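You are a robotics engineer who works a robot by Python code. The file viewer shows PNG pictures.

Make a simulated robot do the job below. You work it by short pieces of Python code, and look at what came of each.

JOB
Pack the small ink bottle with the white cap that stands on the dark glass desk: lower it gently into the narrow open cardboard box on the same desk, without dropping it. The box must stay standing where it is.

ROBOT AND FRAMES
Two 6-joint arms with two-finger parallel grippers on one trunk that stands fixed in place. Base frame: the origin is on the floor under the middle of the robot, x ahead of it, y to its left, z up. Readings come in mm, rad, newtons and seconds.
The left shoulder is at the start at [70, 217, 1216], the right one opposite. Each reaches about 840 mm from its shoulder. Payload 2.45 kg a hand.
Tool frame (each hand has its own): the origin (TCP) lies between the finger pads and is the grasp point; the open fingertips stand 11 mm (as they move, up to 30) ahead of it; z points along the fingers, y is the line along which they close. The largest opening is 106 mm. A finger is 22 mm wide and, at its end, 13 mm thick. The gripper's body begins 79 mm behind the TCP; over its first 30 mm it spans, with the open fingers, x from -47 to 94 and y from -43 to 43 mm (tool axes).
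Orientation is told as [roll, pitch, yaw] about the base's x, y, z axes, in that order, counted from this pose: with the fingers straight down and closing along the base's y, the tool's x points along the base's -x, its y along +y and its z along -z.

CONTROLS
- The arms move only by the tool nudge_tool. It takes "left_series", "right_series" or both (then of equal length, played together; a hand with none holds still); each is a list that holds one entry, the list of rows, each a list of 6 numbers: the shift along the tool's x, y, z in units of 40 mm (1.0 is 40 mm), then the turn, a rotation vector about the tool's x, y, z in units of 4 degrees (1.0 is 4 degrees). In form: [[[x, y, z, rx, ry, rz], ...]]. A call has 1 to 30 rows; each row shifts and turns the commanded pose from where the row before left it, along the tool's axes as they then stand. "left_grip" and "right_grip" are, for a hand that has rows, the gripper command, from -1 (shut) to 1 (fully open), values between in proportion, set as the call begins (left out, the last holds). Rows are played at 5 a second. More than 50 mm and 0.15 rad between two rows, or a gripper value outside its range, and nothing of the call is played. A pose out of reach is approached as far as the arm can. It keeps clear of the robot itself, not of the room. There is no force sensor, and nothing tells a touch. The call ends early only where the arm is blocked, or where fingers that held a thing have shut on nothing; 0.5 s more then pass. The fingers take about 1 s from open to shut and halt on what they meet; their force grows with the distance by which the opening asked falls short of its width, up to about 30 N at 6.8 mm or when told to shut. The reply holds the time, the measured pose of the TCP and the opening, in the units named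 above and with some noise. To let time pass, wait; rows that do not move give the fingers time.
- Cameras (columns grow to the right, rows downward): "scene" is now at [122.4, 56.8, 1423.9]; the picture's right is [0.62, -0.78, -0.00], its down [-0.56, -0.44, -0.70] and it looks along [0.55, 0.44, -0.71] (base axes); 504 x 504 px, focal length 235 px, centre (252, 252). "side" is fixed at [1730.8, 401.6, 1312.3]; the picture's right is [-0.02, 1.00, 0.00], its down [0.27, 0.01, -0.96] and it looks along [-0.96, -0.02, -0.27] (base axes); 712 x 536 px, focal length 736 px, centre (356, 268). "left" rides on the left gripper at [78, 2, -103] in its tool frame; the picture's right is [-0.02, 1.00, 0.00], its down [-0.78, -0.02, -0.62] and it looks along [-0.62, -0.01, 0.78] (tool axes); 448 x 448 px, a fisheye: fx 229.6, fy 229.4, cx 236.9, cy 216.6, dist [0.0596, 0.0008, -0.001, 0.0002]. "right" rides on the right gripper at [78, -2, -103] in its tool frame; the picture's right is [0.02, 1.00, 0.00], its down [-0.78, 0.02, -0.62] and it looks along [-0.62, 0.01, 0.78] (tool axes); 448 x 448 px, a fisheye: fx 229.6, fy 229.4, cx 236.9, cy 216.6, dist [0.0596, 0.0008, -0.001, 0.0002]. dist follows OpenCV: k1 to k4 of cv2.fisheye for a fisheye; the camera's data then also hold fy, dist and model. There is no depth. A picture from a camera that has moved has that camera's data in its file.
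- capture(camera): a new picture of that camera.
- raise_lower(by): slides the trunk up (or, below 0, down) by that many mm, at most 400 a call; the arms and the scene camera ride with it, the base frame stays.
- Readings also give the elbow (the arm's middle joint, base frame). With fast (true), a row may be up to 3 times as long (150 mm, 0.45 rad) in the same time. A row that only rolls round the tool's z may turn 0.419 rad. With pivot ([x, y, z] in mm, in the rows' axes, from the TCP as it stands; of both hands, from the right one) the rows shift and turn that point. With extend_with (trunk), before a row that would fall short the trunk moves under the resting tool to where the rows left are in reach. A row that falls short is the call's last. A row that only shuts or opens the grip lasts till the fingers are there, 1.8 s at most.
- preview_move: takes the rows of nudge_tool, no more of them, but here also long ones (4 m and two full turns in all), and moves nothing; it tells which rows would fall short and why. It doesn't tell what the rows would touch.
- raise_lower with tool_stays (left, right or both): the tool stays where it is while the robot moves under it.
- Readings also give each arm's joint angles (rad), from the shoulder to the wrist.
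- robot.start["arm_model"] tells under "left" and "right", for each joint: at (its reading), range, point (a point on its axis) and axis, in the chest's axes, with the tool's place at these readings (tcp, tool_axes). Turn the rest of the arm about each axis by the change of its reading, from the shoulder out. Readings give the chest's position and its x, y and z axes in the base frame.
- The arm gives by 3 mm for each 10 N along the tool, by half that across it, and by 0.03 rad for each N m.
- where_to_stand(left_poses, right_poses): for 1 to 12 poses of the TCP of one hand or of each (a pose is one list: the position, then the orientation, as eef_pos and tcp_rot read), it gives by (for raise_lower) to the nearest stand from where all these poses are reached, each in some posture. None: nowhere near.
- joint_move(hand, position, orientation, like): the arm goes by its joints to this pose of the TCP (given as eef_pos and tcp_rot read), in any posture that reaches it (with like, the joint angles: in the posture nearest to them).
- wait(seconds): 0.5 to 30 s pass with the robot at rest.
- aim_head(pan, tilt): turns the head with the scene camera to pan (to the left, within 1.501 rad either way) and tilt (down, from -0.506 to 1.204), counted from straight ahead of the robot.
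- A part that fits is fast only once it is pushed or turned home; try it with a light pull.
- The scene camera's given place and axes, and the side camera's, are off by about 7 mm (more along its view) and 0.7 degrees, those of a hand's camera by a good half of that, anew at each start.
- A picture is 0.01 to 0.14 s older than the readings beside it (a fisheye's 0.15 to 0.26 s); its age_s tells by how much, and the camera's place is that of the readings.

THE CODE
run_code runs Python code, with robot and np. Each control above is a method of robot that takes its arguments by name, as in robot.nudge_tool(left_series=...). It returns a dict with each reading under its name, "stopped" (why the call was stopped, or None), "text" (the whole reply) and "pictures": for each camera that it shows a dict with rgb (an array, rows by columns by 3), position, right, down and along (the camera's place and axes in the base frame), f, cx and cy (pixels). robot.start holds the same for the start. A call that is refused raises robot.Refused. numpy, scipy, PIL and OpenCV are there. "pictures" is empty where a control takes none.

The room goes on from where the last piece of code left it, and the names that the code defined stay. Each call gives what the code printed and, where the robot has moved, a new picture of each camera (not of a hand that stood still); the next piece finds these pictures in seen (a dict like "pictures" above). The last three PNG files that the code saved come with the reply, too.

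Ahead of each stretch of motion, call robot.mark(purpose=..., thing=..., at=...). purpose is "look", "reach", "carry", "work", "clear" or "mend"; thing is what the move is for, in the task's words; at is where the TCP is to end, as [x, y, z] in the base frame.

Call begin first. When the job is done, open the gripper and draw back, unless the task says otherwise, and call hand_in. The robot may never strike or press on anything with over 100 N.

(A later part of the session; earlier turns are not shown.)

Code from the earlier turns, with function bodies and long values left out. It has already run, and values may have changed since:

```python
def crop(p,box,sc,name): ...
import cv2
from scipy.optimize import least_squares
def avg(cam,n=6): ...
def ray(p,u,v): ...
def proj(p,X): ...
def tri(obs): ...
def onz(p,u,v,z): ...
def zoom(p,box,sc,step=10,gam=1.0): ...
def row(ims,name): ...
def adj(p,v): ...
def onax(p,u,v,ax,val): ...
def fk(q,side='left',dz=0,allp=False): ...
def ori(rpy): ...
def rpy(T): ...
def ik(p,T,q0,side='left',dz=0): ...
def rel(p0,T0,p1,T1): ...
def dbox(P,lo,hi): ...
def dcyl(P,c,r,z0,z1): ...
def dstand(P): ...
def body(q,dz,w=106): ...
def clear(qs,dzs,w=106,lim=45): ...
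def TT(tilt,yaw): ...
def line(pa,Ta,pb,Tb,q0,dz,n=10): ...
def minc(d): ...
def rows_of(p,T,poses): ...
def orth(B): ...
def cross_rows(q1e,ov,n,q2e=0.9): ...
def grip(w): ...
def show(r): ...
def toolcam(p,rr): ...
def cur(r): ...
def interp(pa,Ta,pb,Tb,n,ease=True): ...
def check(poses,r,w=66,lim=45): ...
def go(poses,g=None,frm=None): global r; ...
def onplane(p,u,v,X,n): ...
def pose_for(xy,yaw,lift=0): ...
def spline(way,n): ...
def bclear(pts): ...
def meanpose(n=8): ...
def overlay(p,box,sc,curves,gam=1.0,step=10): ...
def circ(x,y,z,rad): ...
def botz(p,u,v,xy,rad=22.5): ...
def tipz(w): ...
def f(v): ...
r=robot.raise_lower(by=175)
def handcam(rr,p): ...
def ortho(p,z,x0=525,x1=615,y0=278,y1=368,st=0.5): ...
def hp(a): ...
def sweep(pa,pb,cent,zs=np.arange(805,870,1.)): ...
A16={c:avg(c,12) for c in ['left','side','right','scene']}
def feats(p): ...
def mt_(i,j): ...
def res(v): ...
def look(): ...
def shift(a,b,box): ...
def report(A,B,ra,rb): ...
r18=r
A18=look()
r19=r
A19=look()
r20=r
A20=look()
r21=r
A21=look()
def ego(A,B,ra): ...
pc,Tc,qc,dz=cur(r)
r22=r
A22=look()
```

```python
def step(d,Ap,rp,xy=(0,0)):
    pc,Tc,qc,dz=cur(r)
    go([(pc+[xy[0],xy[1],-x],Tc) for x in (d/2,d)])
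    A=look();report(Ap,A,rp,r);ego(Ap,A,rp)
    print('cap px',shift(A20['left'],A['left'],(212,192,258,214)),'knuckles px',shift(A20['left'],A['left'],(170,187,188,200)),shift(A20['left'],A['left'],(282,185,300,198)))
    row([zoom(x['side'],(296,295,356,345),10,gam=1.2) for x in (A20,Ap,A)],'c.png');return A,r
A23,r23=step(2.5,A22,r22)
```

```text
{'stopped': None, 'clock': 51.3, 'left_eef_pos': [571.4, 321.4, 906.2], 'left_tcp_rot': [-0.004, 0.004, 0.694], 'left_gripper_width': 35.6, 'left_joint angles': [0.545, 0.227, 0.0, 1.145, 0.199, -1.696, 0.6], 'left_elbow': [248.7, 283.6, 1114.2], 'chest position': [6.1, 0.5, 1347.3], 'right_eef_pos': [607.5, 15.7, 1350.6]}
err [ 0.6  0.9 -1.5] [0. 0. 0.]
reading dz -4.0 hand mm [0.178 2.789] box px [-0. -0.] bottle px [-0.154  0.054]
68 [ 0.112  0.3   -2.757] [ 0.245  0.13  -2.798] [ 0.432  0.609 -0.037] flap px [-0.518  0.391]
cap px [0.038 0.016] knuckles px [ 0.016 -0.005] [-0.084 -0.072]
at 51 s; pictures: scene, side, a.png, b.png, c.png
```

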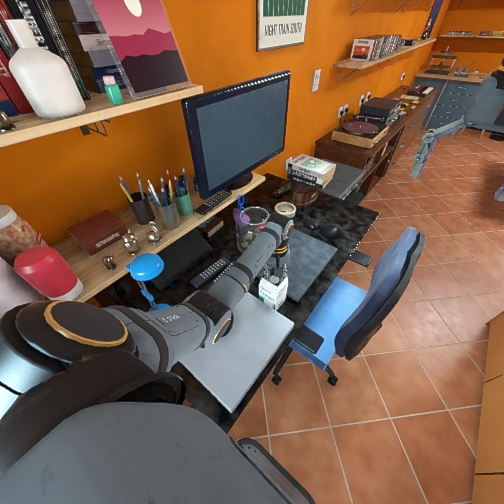

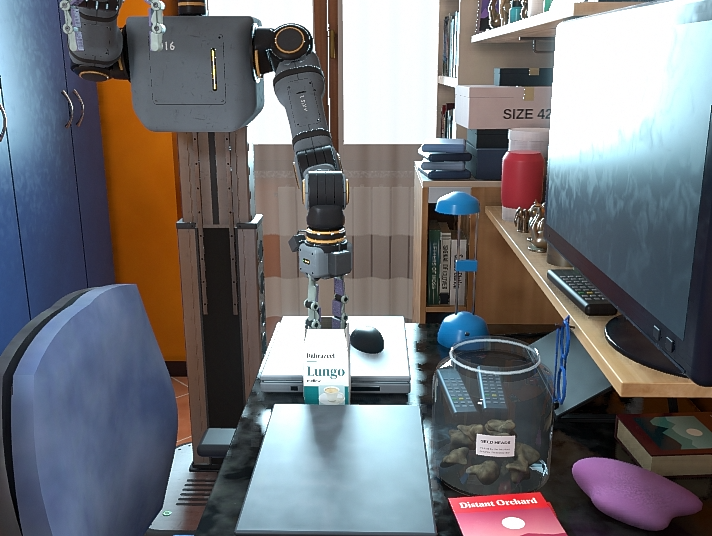

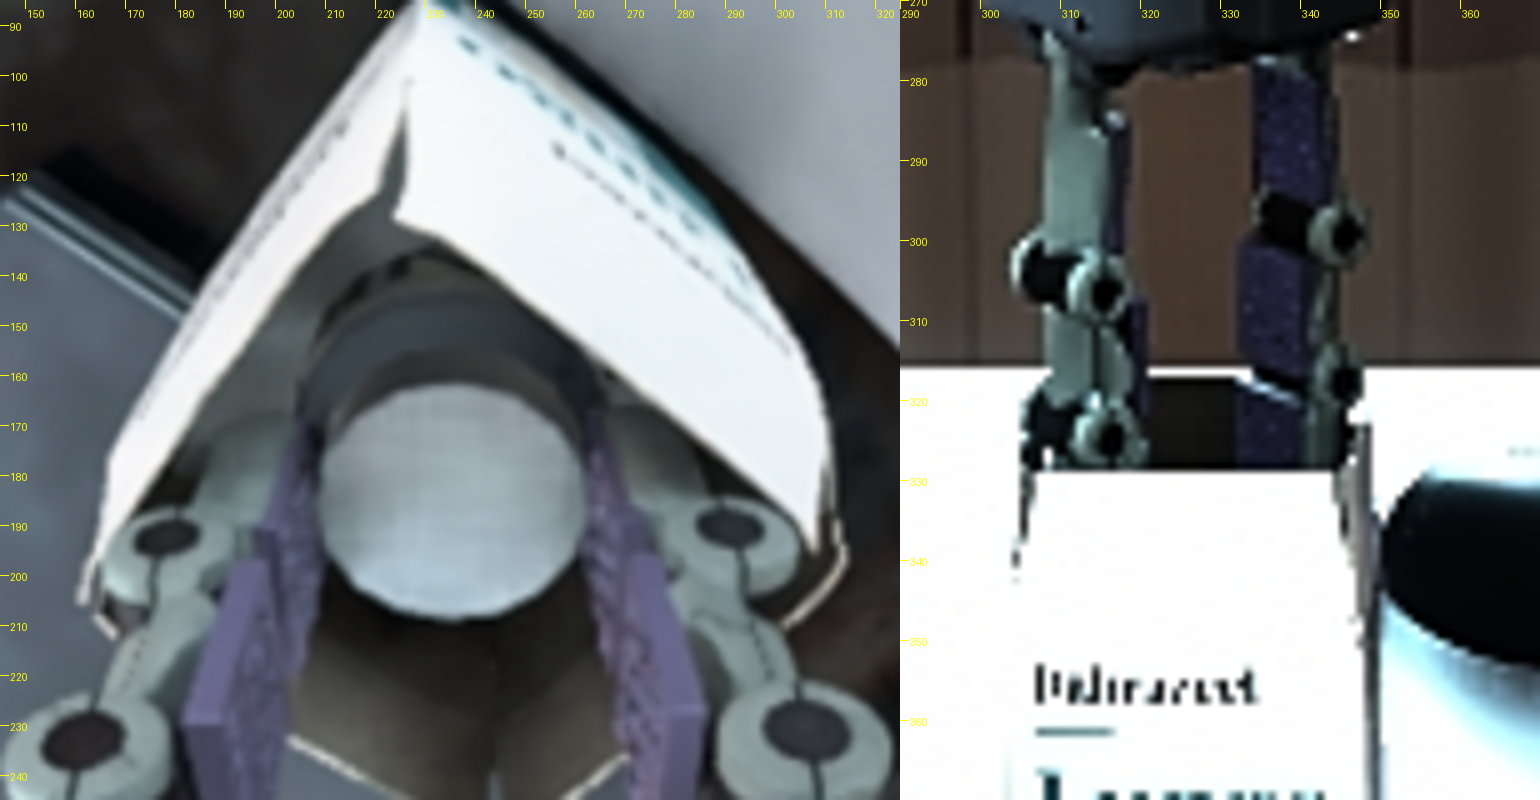

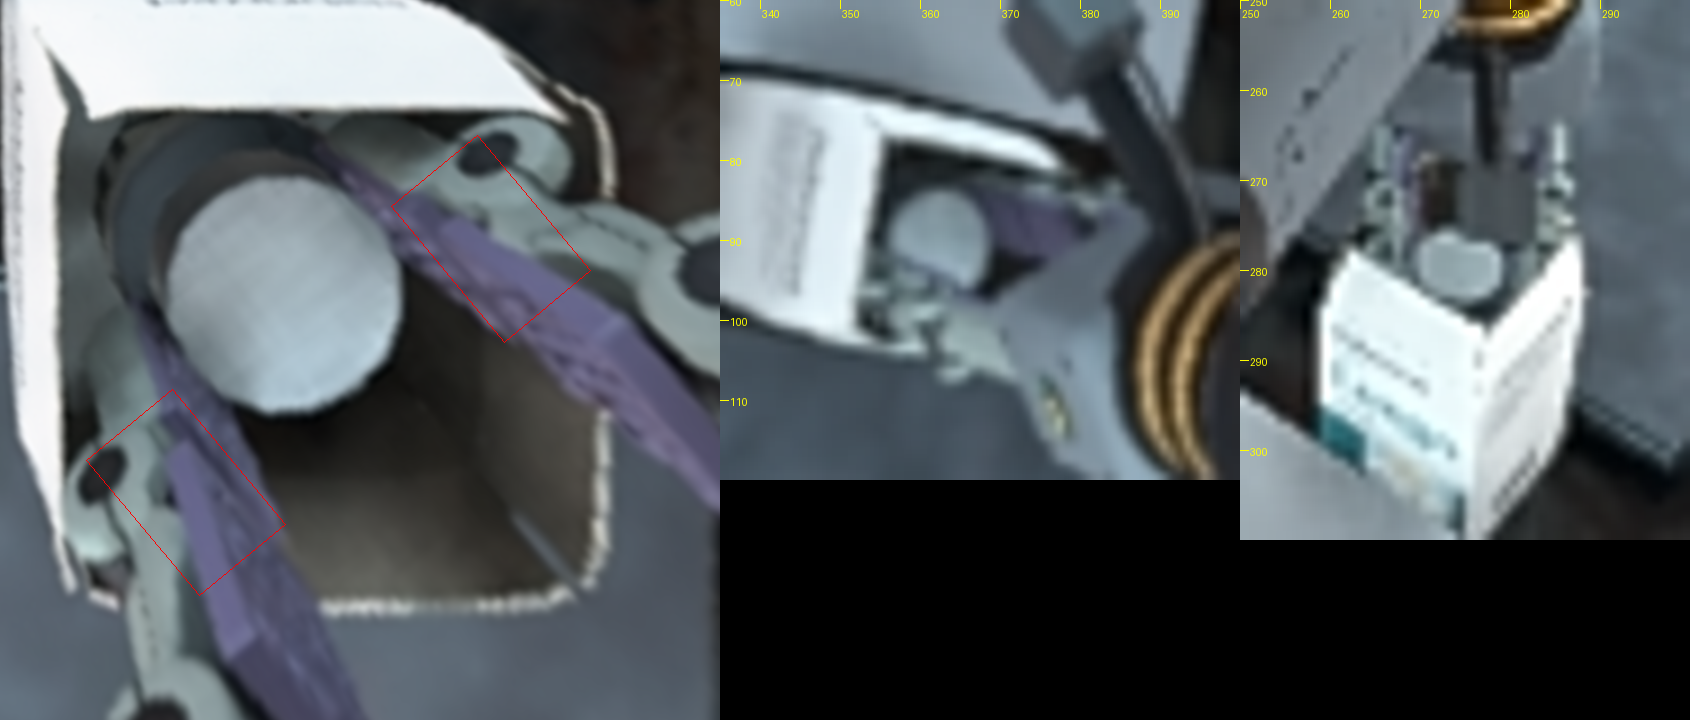

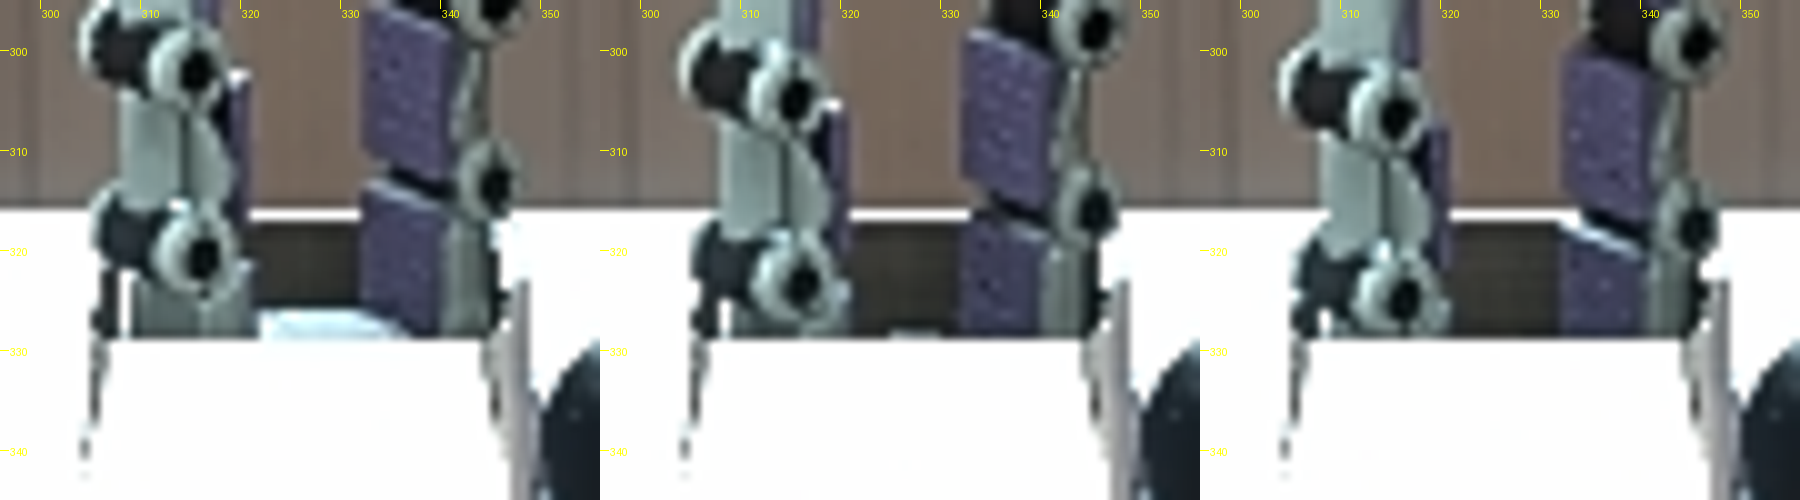

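```python
A24,r24=step(4,A23,r23)
```

```text
{'stopped': None, 'clock': 52.0, 'left_eef_pos': [572.4, 320.4, 901.2], 'left_tcp_rot': [-0.004, 0.003, 0.694], 'left_gripper_width': 35.6, 'left_joint angles': [0.545, 0.227, 0.0, 1.134, 0.197, -1.684, 0.599], 'left_elbow': [244.0, 286.3, 1111.7], 'chest position': [6.1, 0.4, 1347.3], 'right_eef_pos': [607.5, 15.7, 1350.6]}
err [ 1. -1. -1.] [ 0.001 -0.001  0.   ]
reading dz -5.0 hand mm [-0.079  4.002] box px [-0. -0.] bottle px [-0.172  0.105]
64 [ 0.572 -0.049 -3.344] [ 0.461  0.215 -3.193] [-0.793 -0.237 -0.202] flap px [0.326 0.223]
cap px [0.035 0.056] knuckles px [ 0.051 -0.037] [-0.066 -0.098]
at 52 s; pictures: scene, left, side, a.png, b.png, c.png
```

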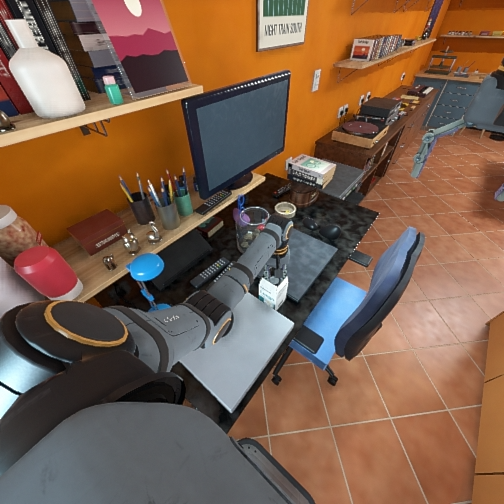

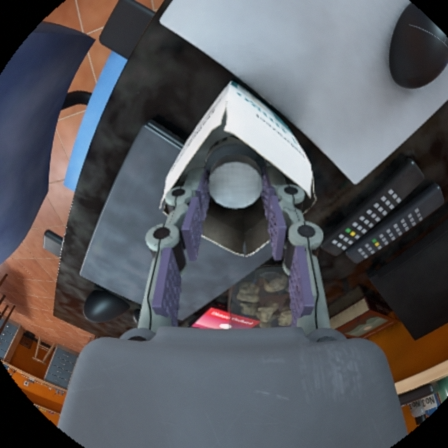

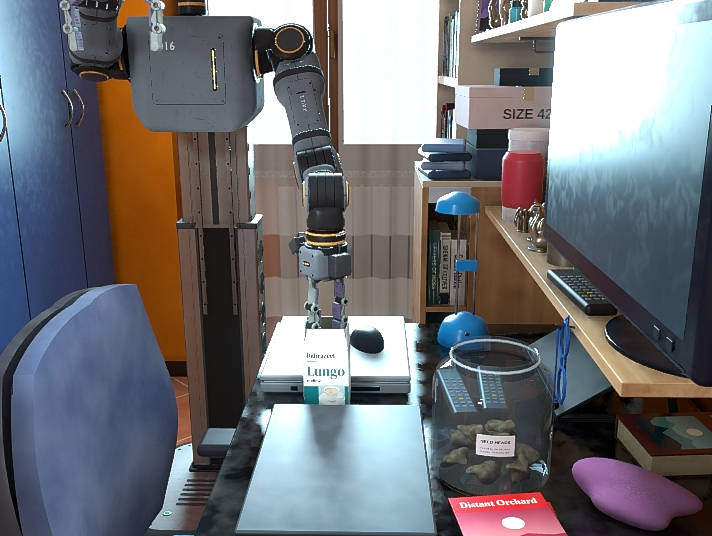

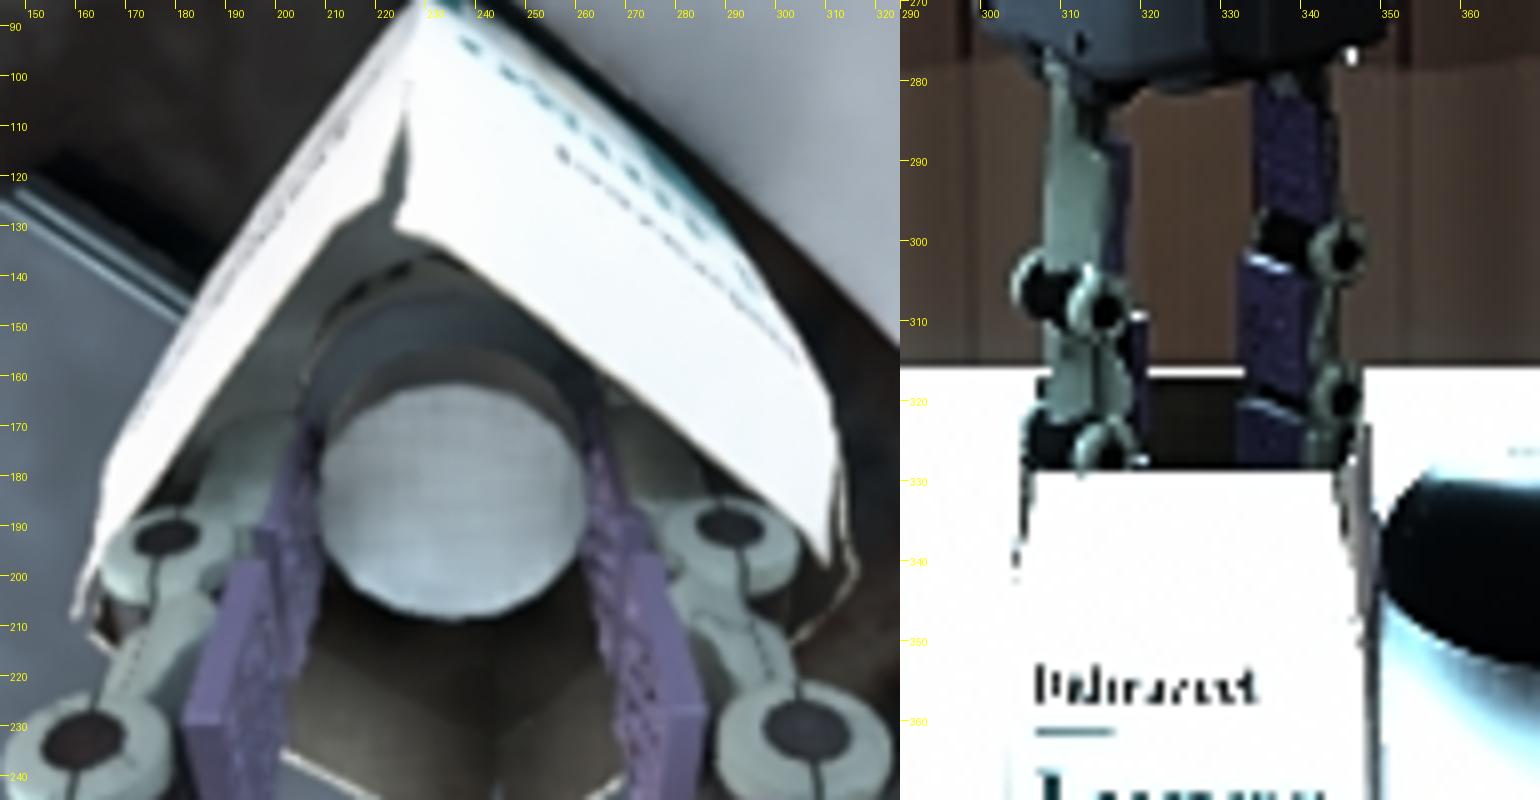

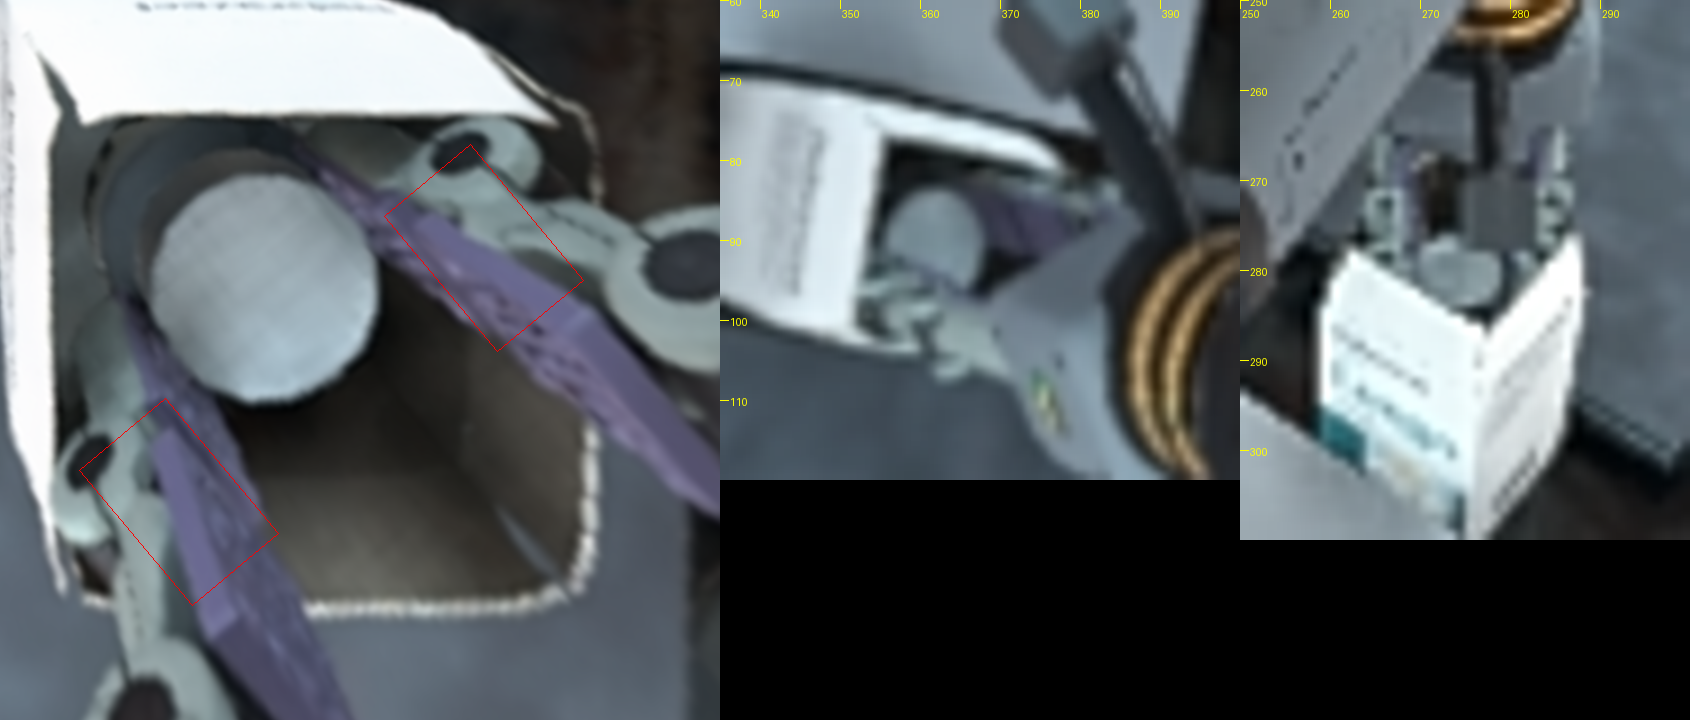

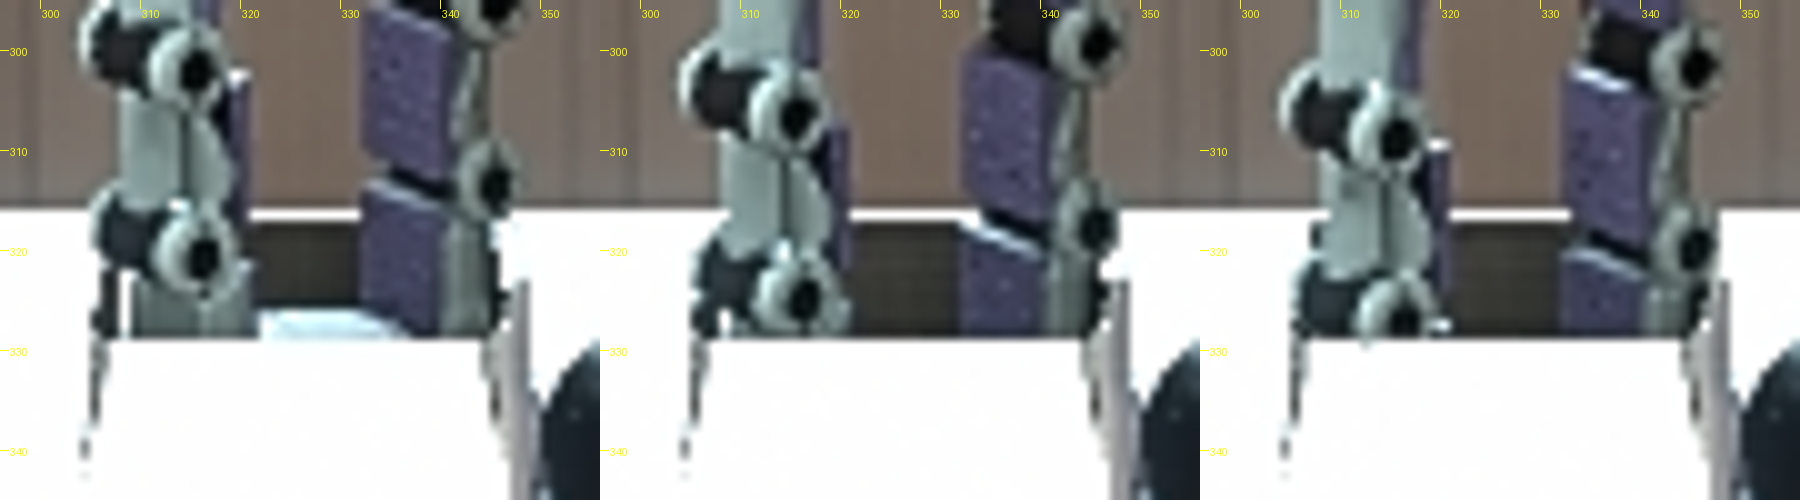

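```python
A25,r25=step(5,A24,r24,(-0.4,0))
```

```text
{'stopped': None, 'clock': 53.1, 'left_eef_pos': [571.2, 320.0, 896.5], 'left_tcp_rot': [-0.004, 0.004, 0.694], 'left_gripper_width': 35.6, 'left_joint angles': [0.543, 0.225, 0.0, 1.121, 0.197, -1.669, 0.597], 'left_elbow': [246.1, 284.5, 1112.4], 'chest position': [6.0, 0.4, 1347.3], 'right_eef_pos': [607.4, 15.7, 1350.6]}
err [-0.8 -0.4  0.3] [-0.001  0.001 -0.   ]
reading dz -4.7 hand mm [0.55  5.515] box px [ 0. -0.] bottle px [-3.461  2.465]
70 [-1.644 -0.101 -6.078] [-1.706 -0.059 -6.067] [-0.089 -0.081 -0.175] flap px [-2.301  3.781]
cap px [0.16  0.102] knuckles px [ 0.227 -0.105] [-1.455  1.178]
at 53 s; pictures: scene, left, side, a.png, b.png, c.png
```

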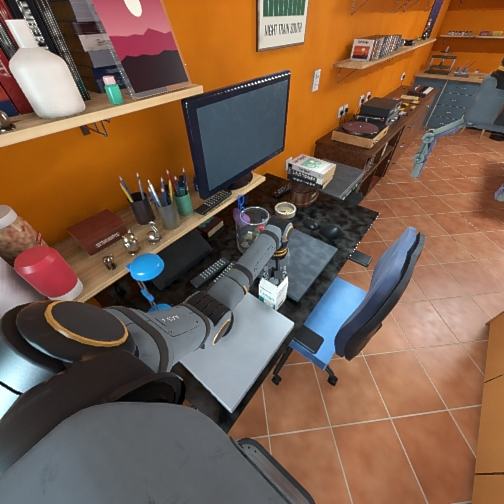

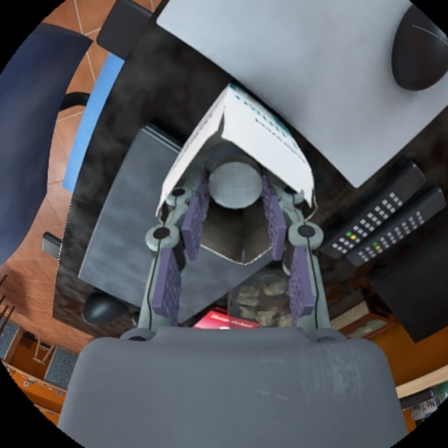

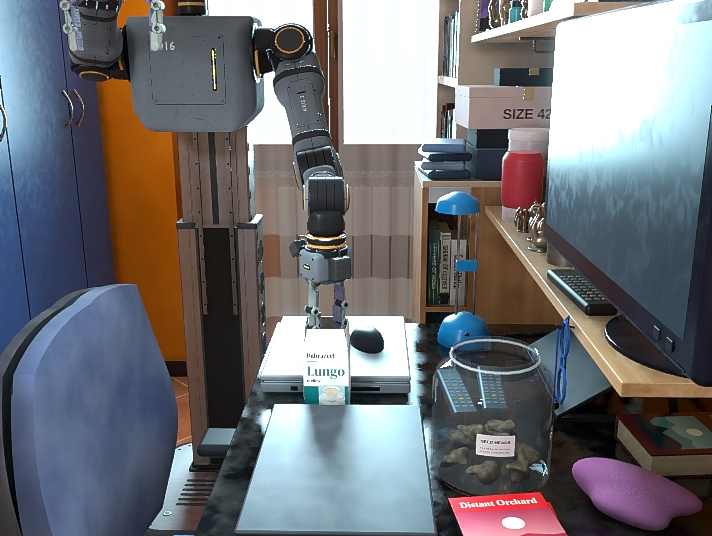

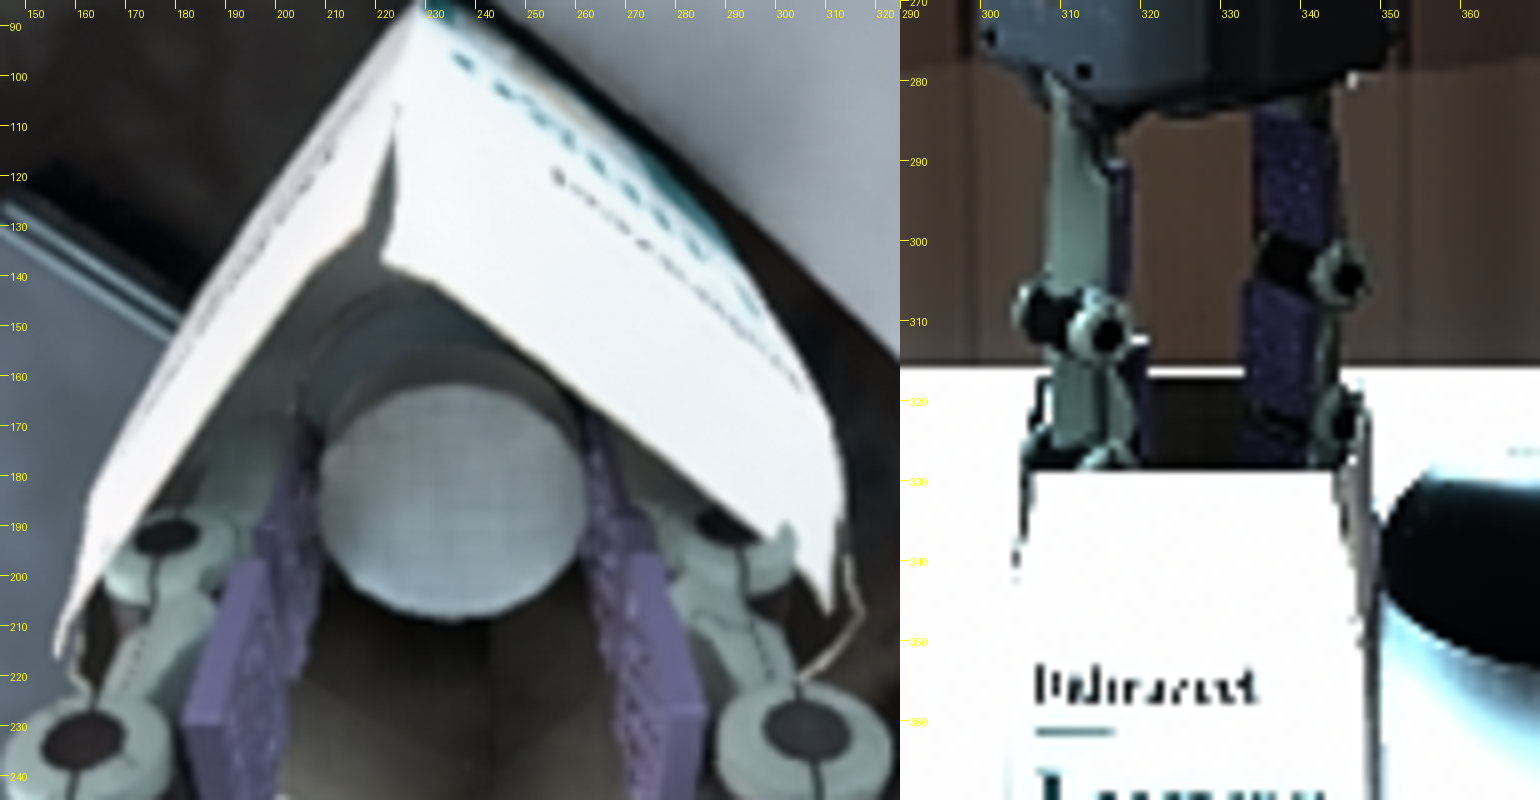

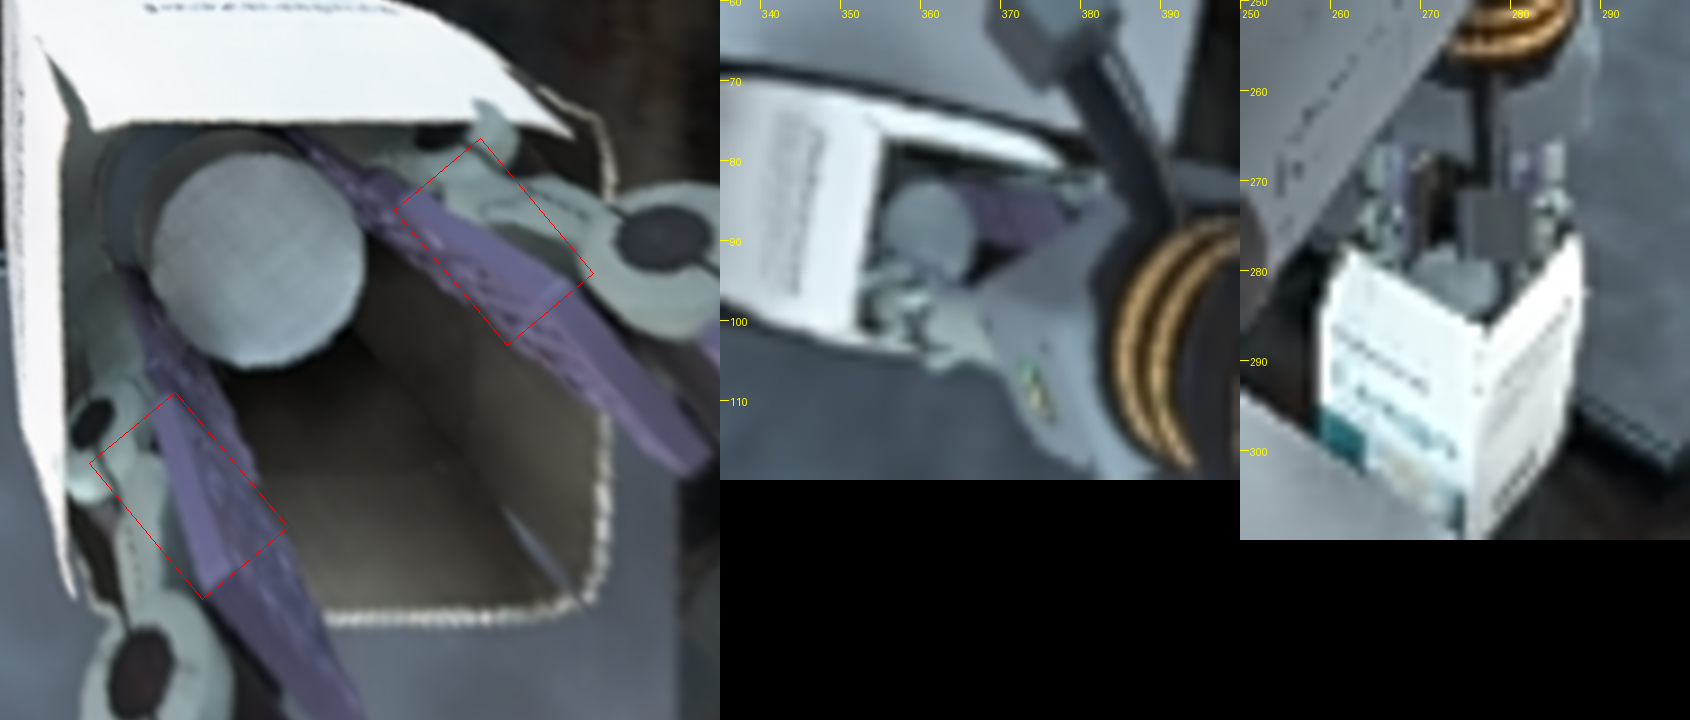

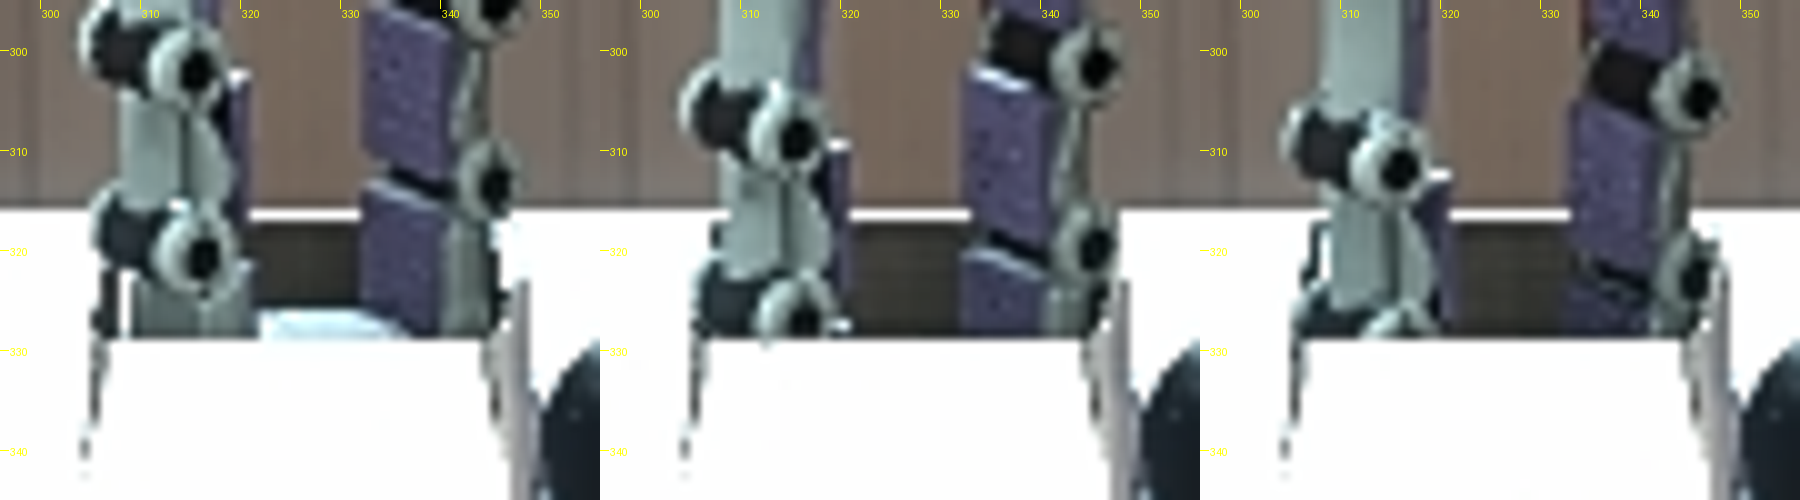

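```python
A26,r26=step(6,A25,r25,(0.6,-0.3))
```

```text
{'stopped': None, 'clock': 53.8, 'left_eef_pos': [572.7, 320.1, 890.8], 'left_tcp_rot': [-0.004, 0.003, 0.694], 'left_gripper_width': 35.6, 'left_joint angles': [0.546, 0.22, 0.0, 1.096, 0.192, -1.648, 0.593], 'left_elbow': [245.6, 283.1, 1114.7], 'chest position': [6.1, 0.4, 1347.3], 'right_eef_pos': [607.6, 15.6, 1350.6]}
err [0.9 0.4 0.3] [ 0.001 -0.001  0.   ]
reading dz -5.7 hand mm [-0.676  6.258] box px [-0. -0.] bottle px [-0.607  0.535]
72 [ 0.861 -0.484 -4.816] [ 0.683  0.16  -4.453] [-1.933 -0.436 -0.311] flap px [1.501 0.559]
cap px [0.124 0.184] knuckles px [1.27  0.327] [-1.27   3.398]
at 54 s; pictures: scene, left, side, a.png, b.png, c.png
```

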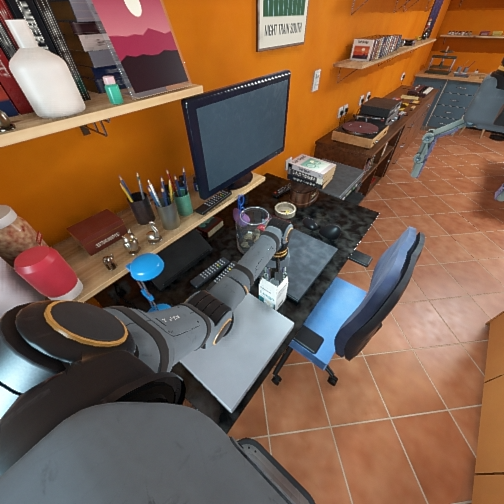

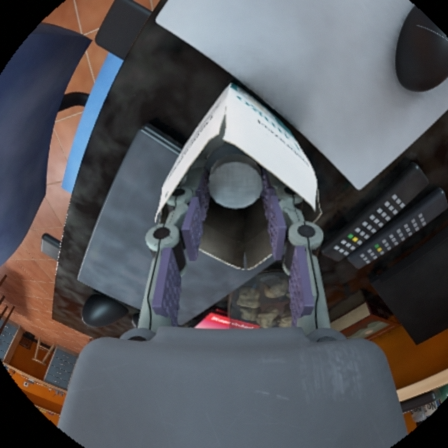

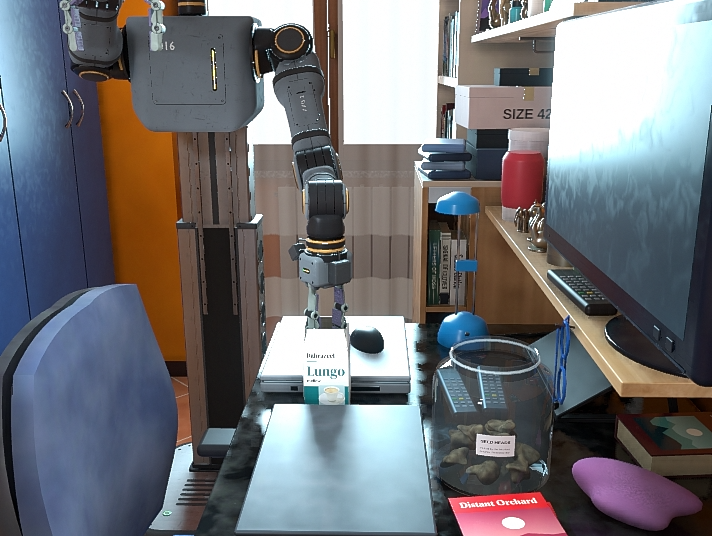

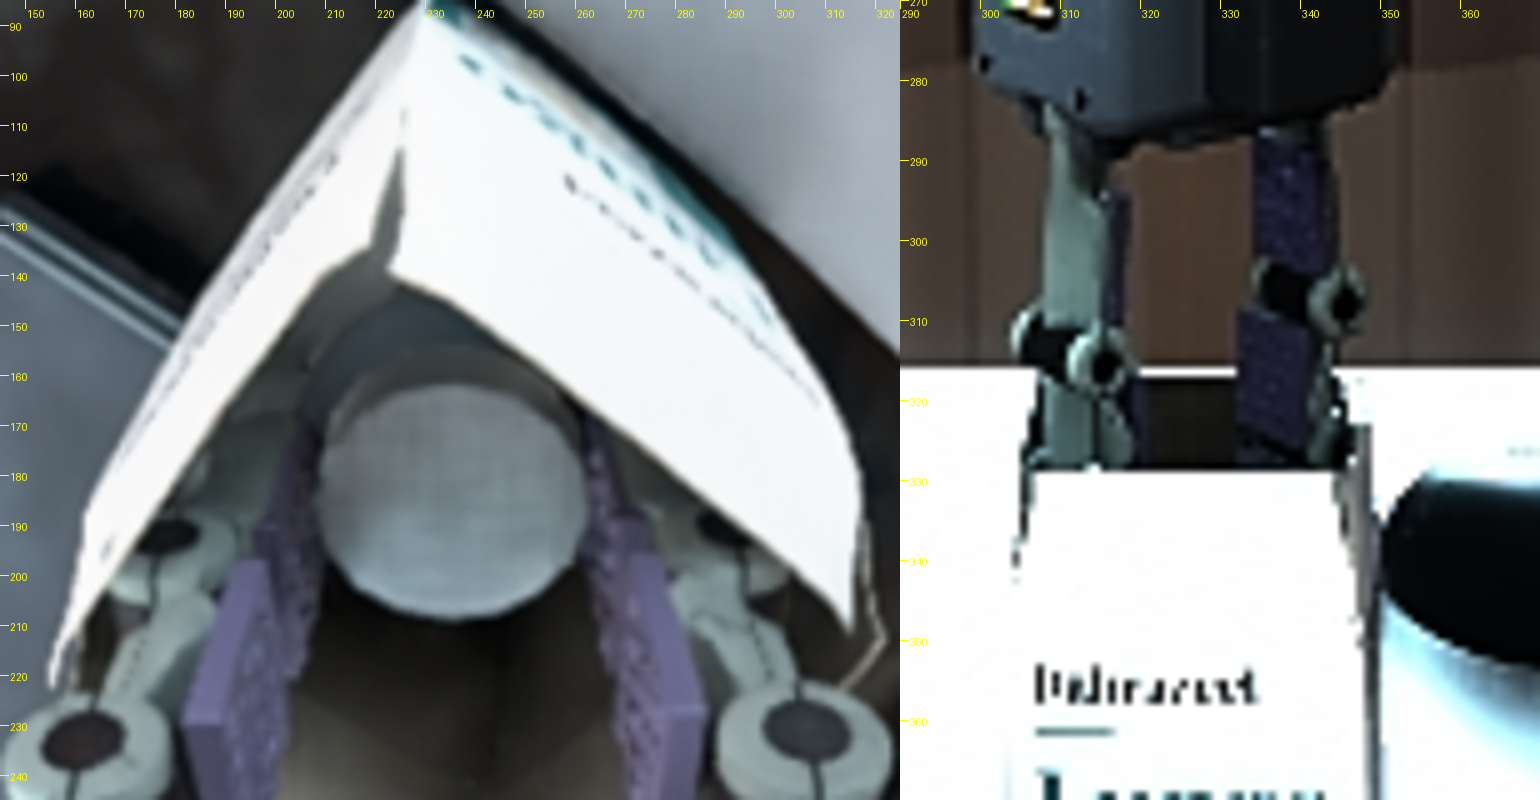

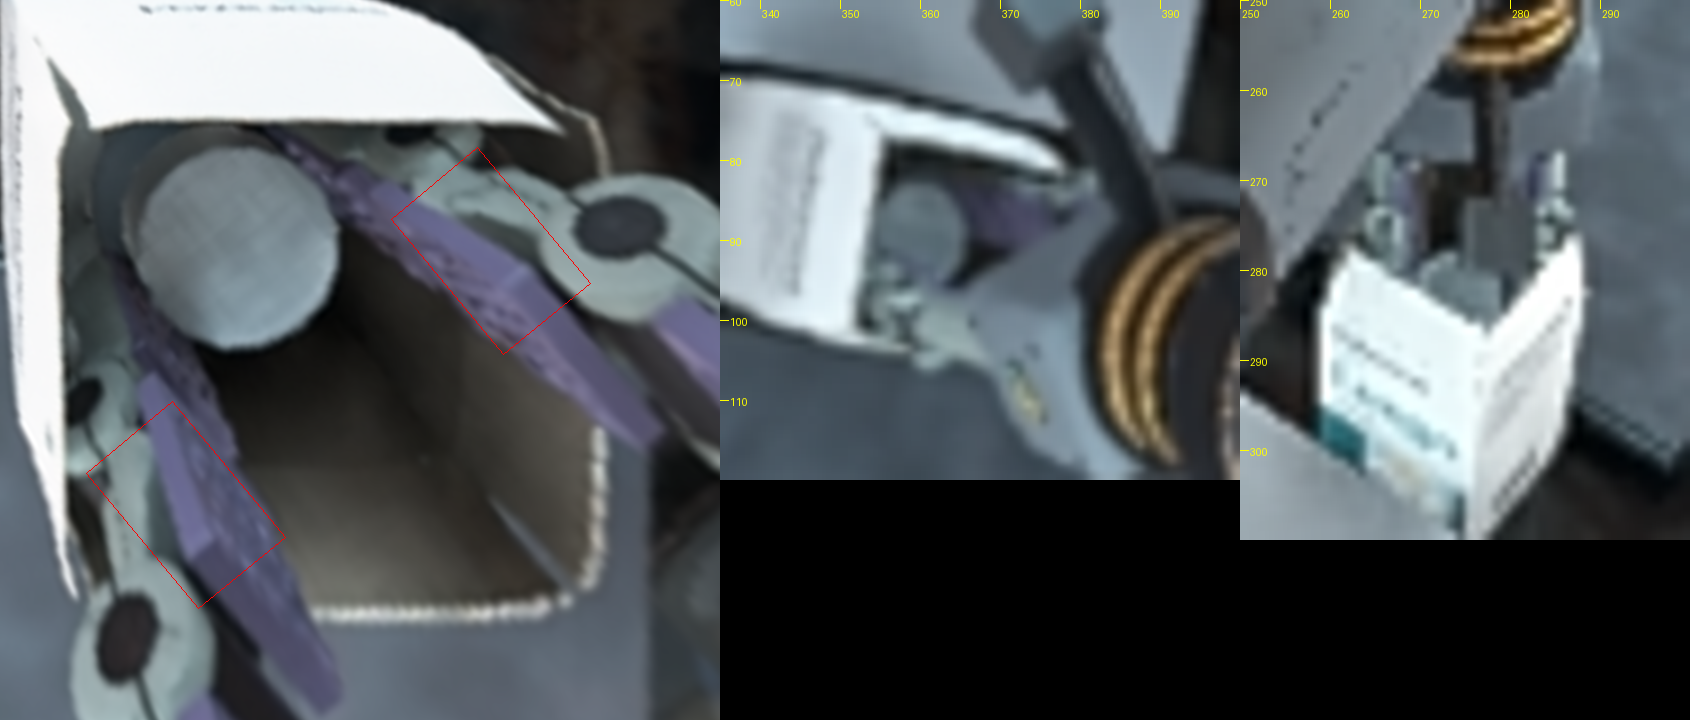

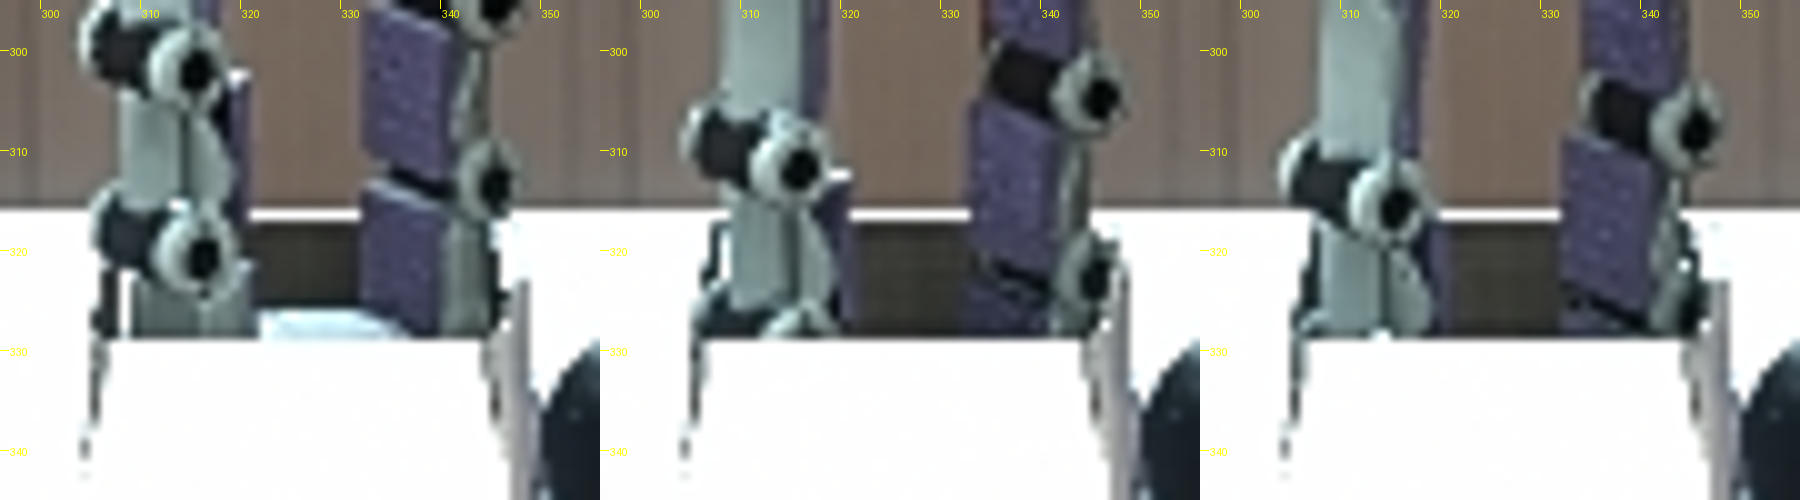

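```python
def step(d,Ap,rp,xy=(0,0),n=3):
    pc,Tc,qc,dz=cur(r)
    go([(pc+[xy[0],xy[1],-x],Tc) for x in np.linspace(0,d,n+1)[1:]])
    A=look();report(Ap,A,rp,r);ego(Ap,A,rp)
    print('cap px',shift(A20['left'],A['left'],(212,192,258,214)))
    row([zoom(x['side'],(296,275,356,365),9,gam=1.2) for x in (A20,Ap,A)],'c.png');return A,r
A27,r27=step(7,A26,r26)
```

```text
{'stopped': None, 'clock': 55.1, 'left_eef_pos': [572.0, 320.6, 883.7], 'left_tcp_rot': [-0.004, 0.004, 0.694], 'left_gripper_width': 35.6, 'left_joint angles': [0.546, 0.216, 0.0, 1.075, 0.188, -1.628, 0.592], 'left_elbow': [246.8, 280.0, 1113.0], 'chest position': [6.0, 0.4, 1347.3], 'right_eef_pos': [607.4, 15.7, 1350.6]}
err [-0.7  0.5 -0.1] [-0.001  0.001 -0.   ]
reading dz -7.1 hand mm [-0.372  7.061] box px [-0. -0.] bottle px [-2.894  4.41 ]
73 [ 0.156 -0.567 -7.401] [-0.215 -0.54  -7.567] [ 0.151 -1.914  0.168] flap px [0.231 2.201]
cap px [0.128 0.17 ]
at 55 s; pictures: scene, left, side, a.png, b.png, c.png
```

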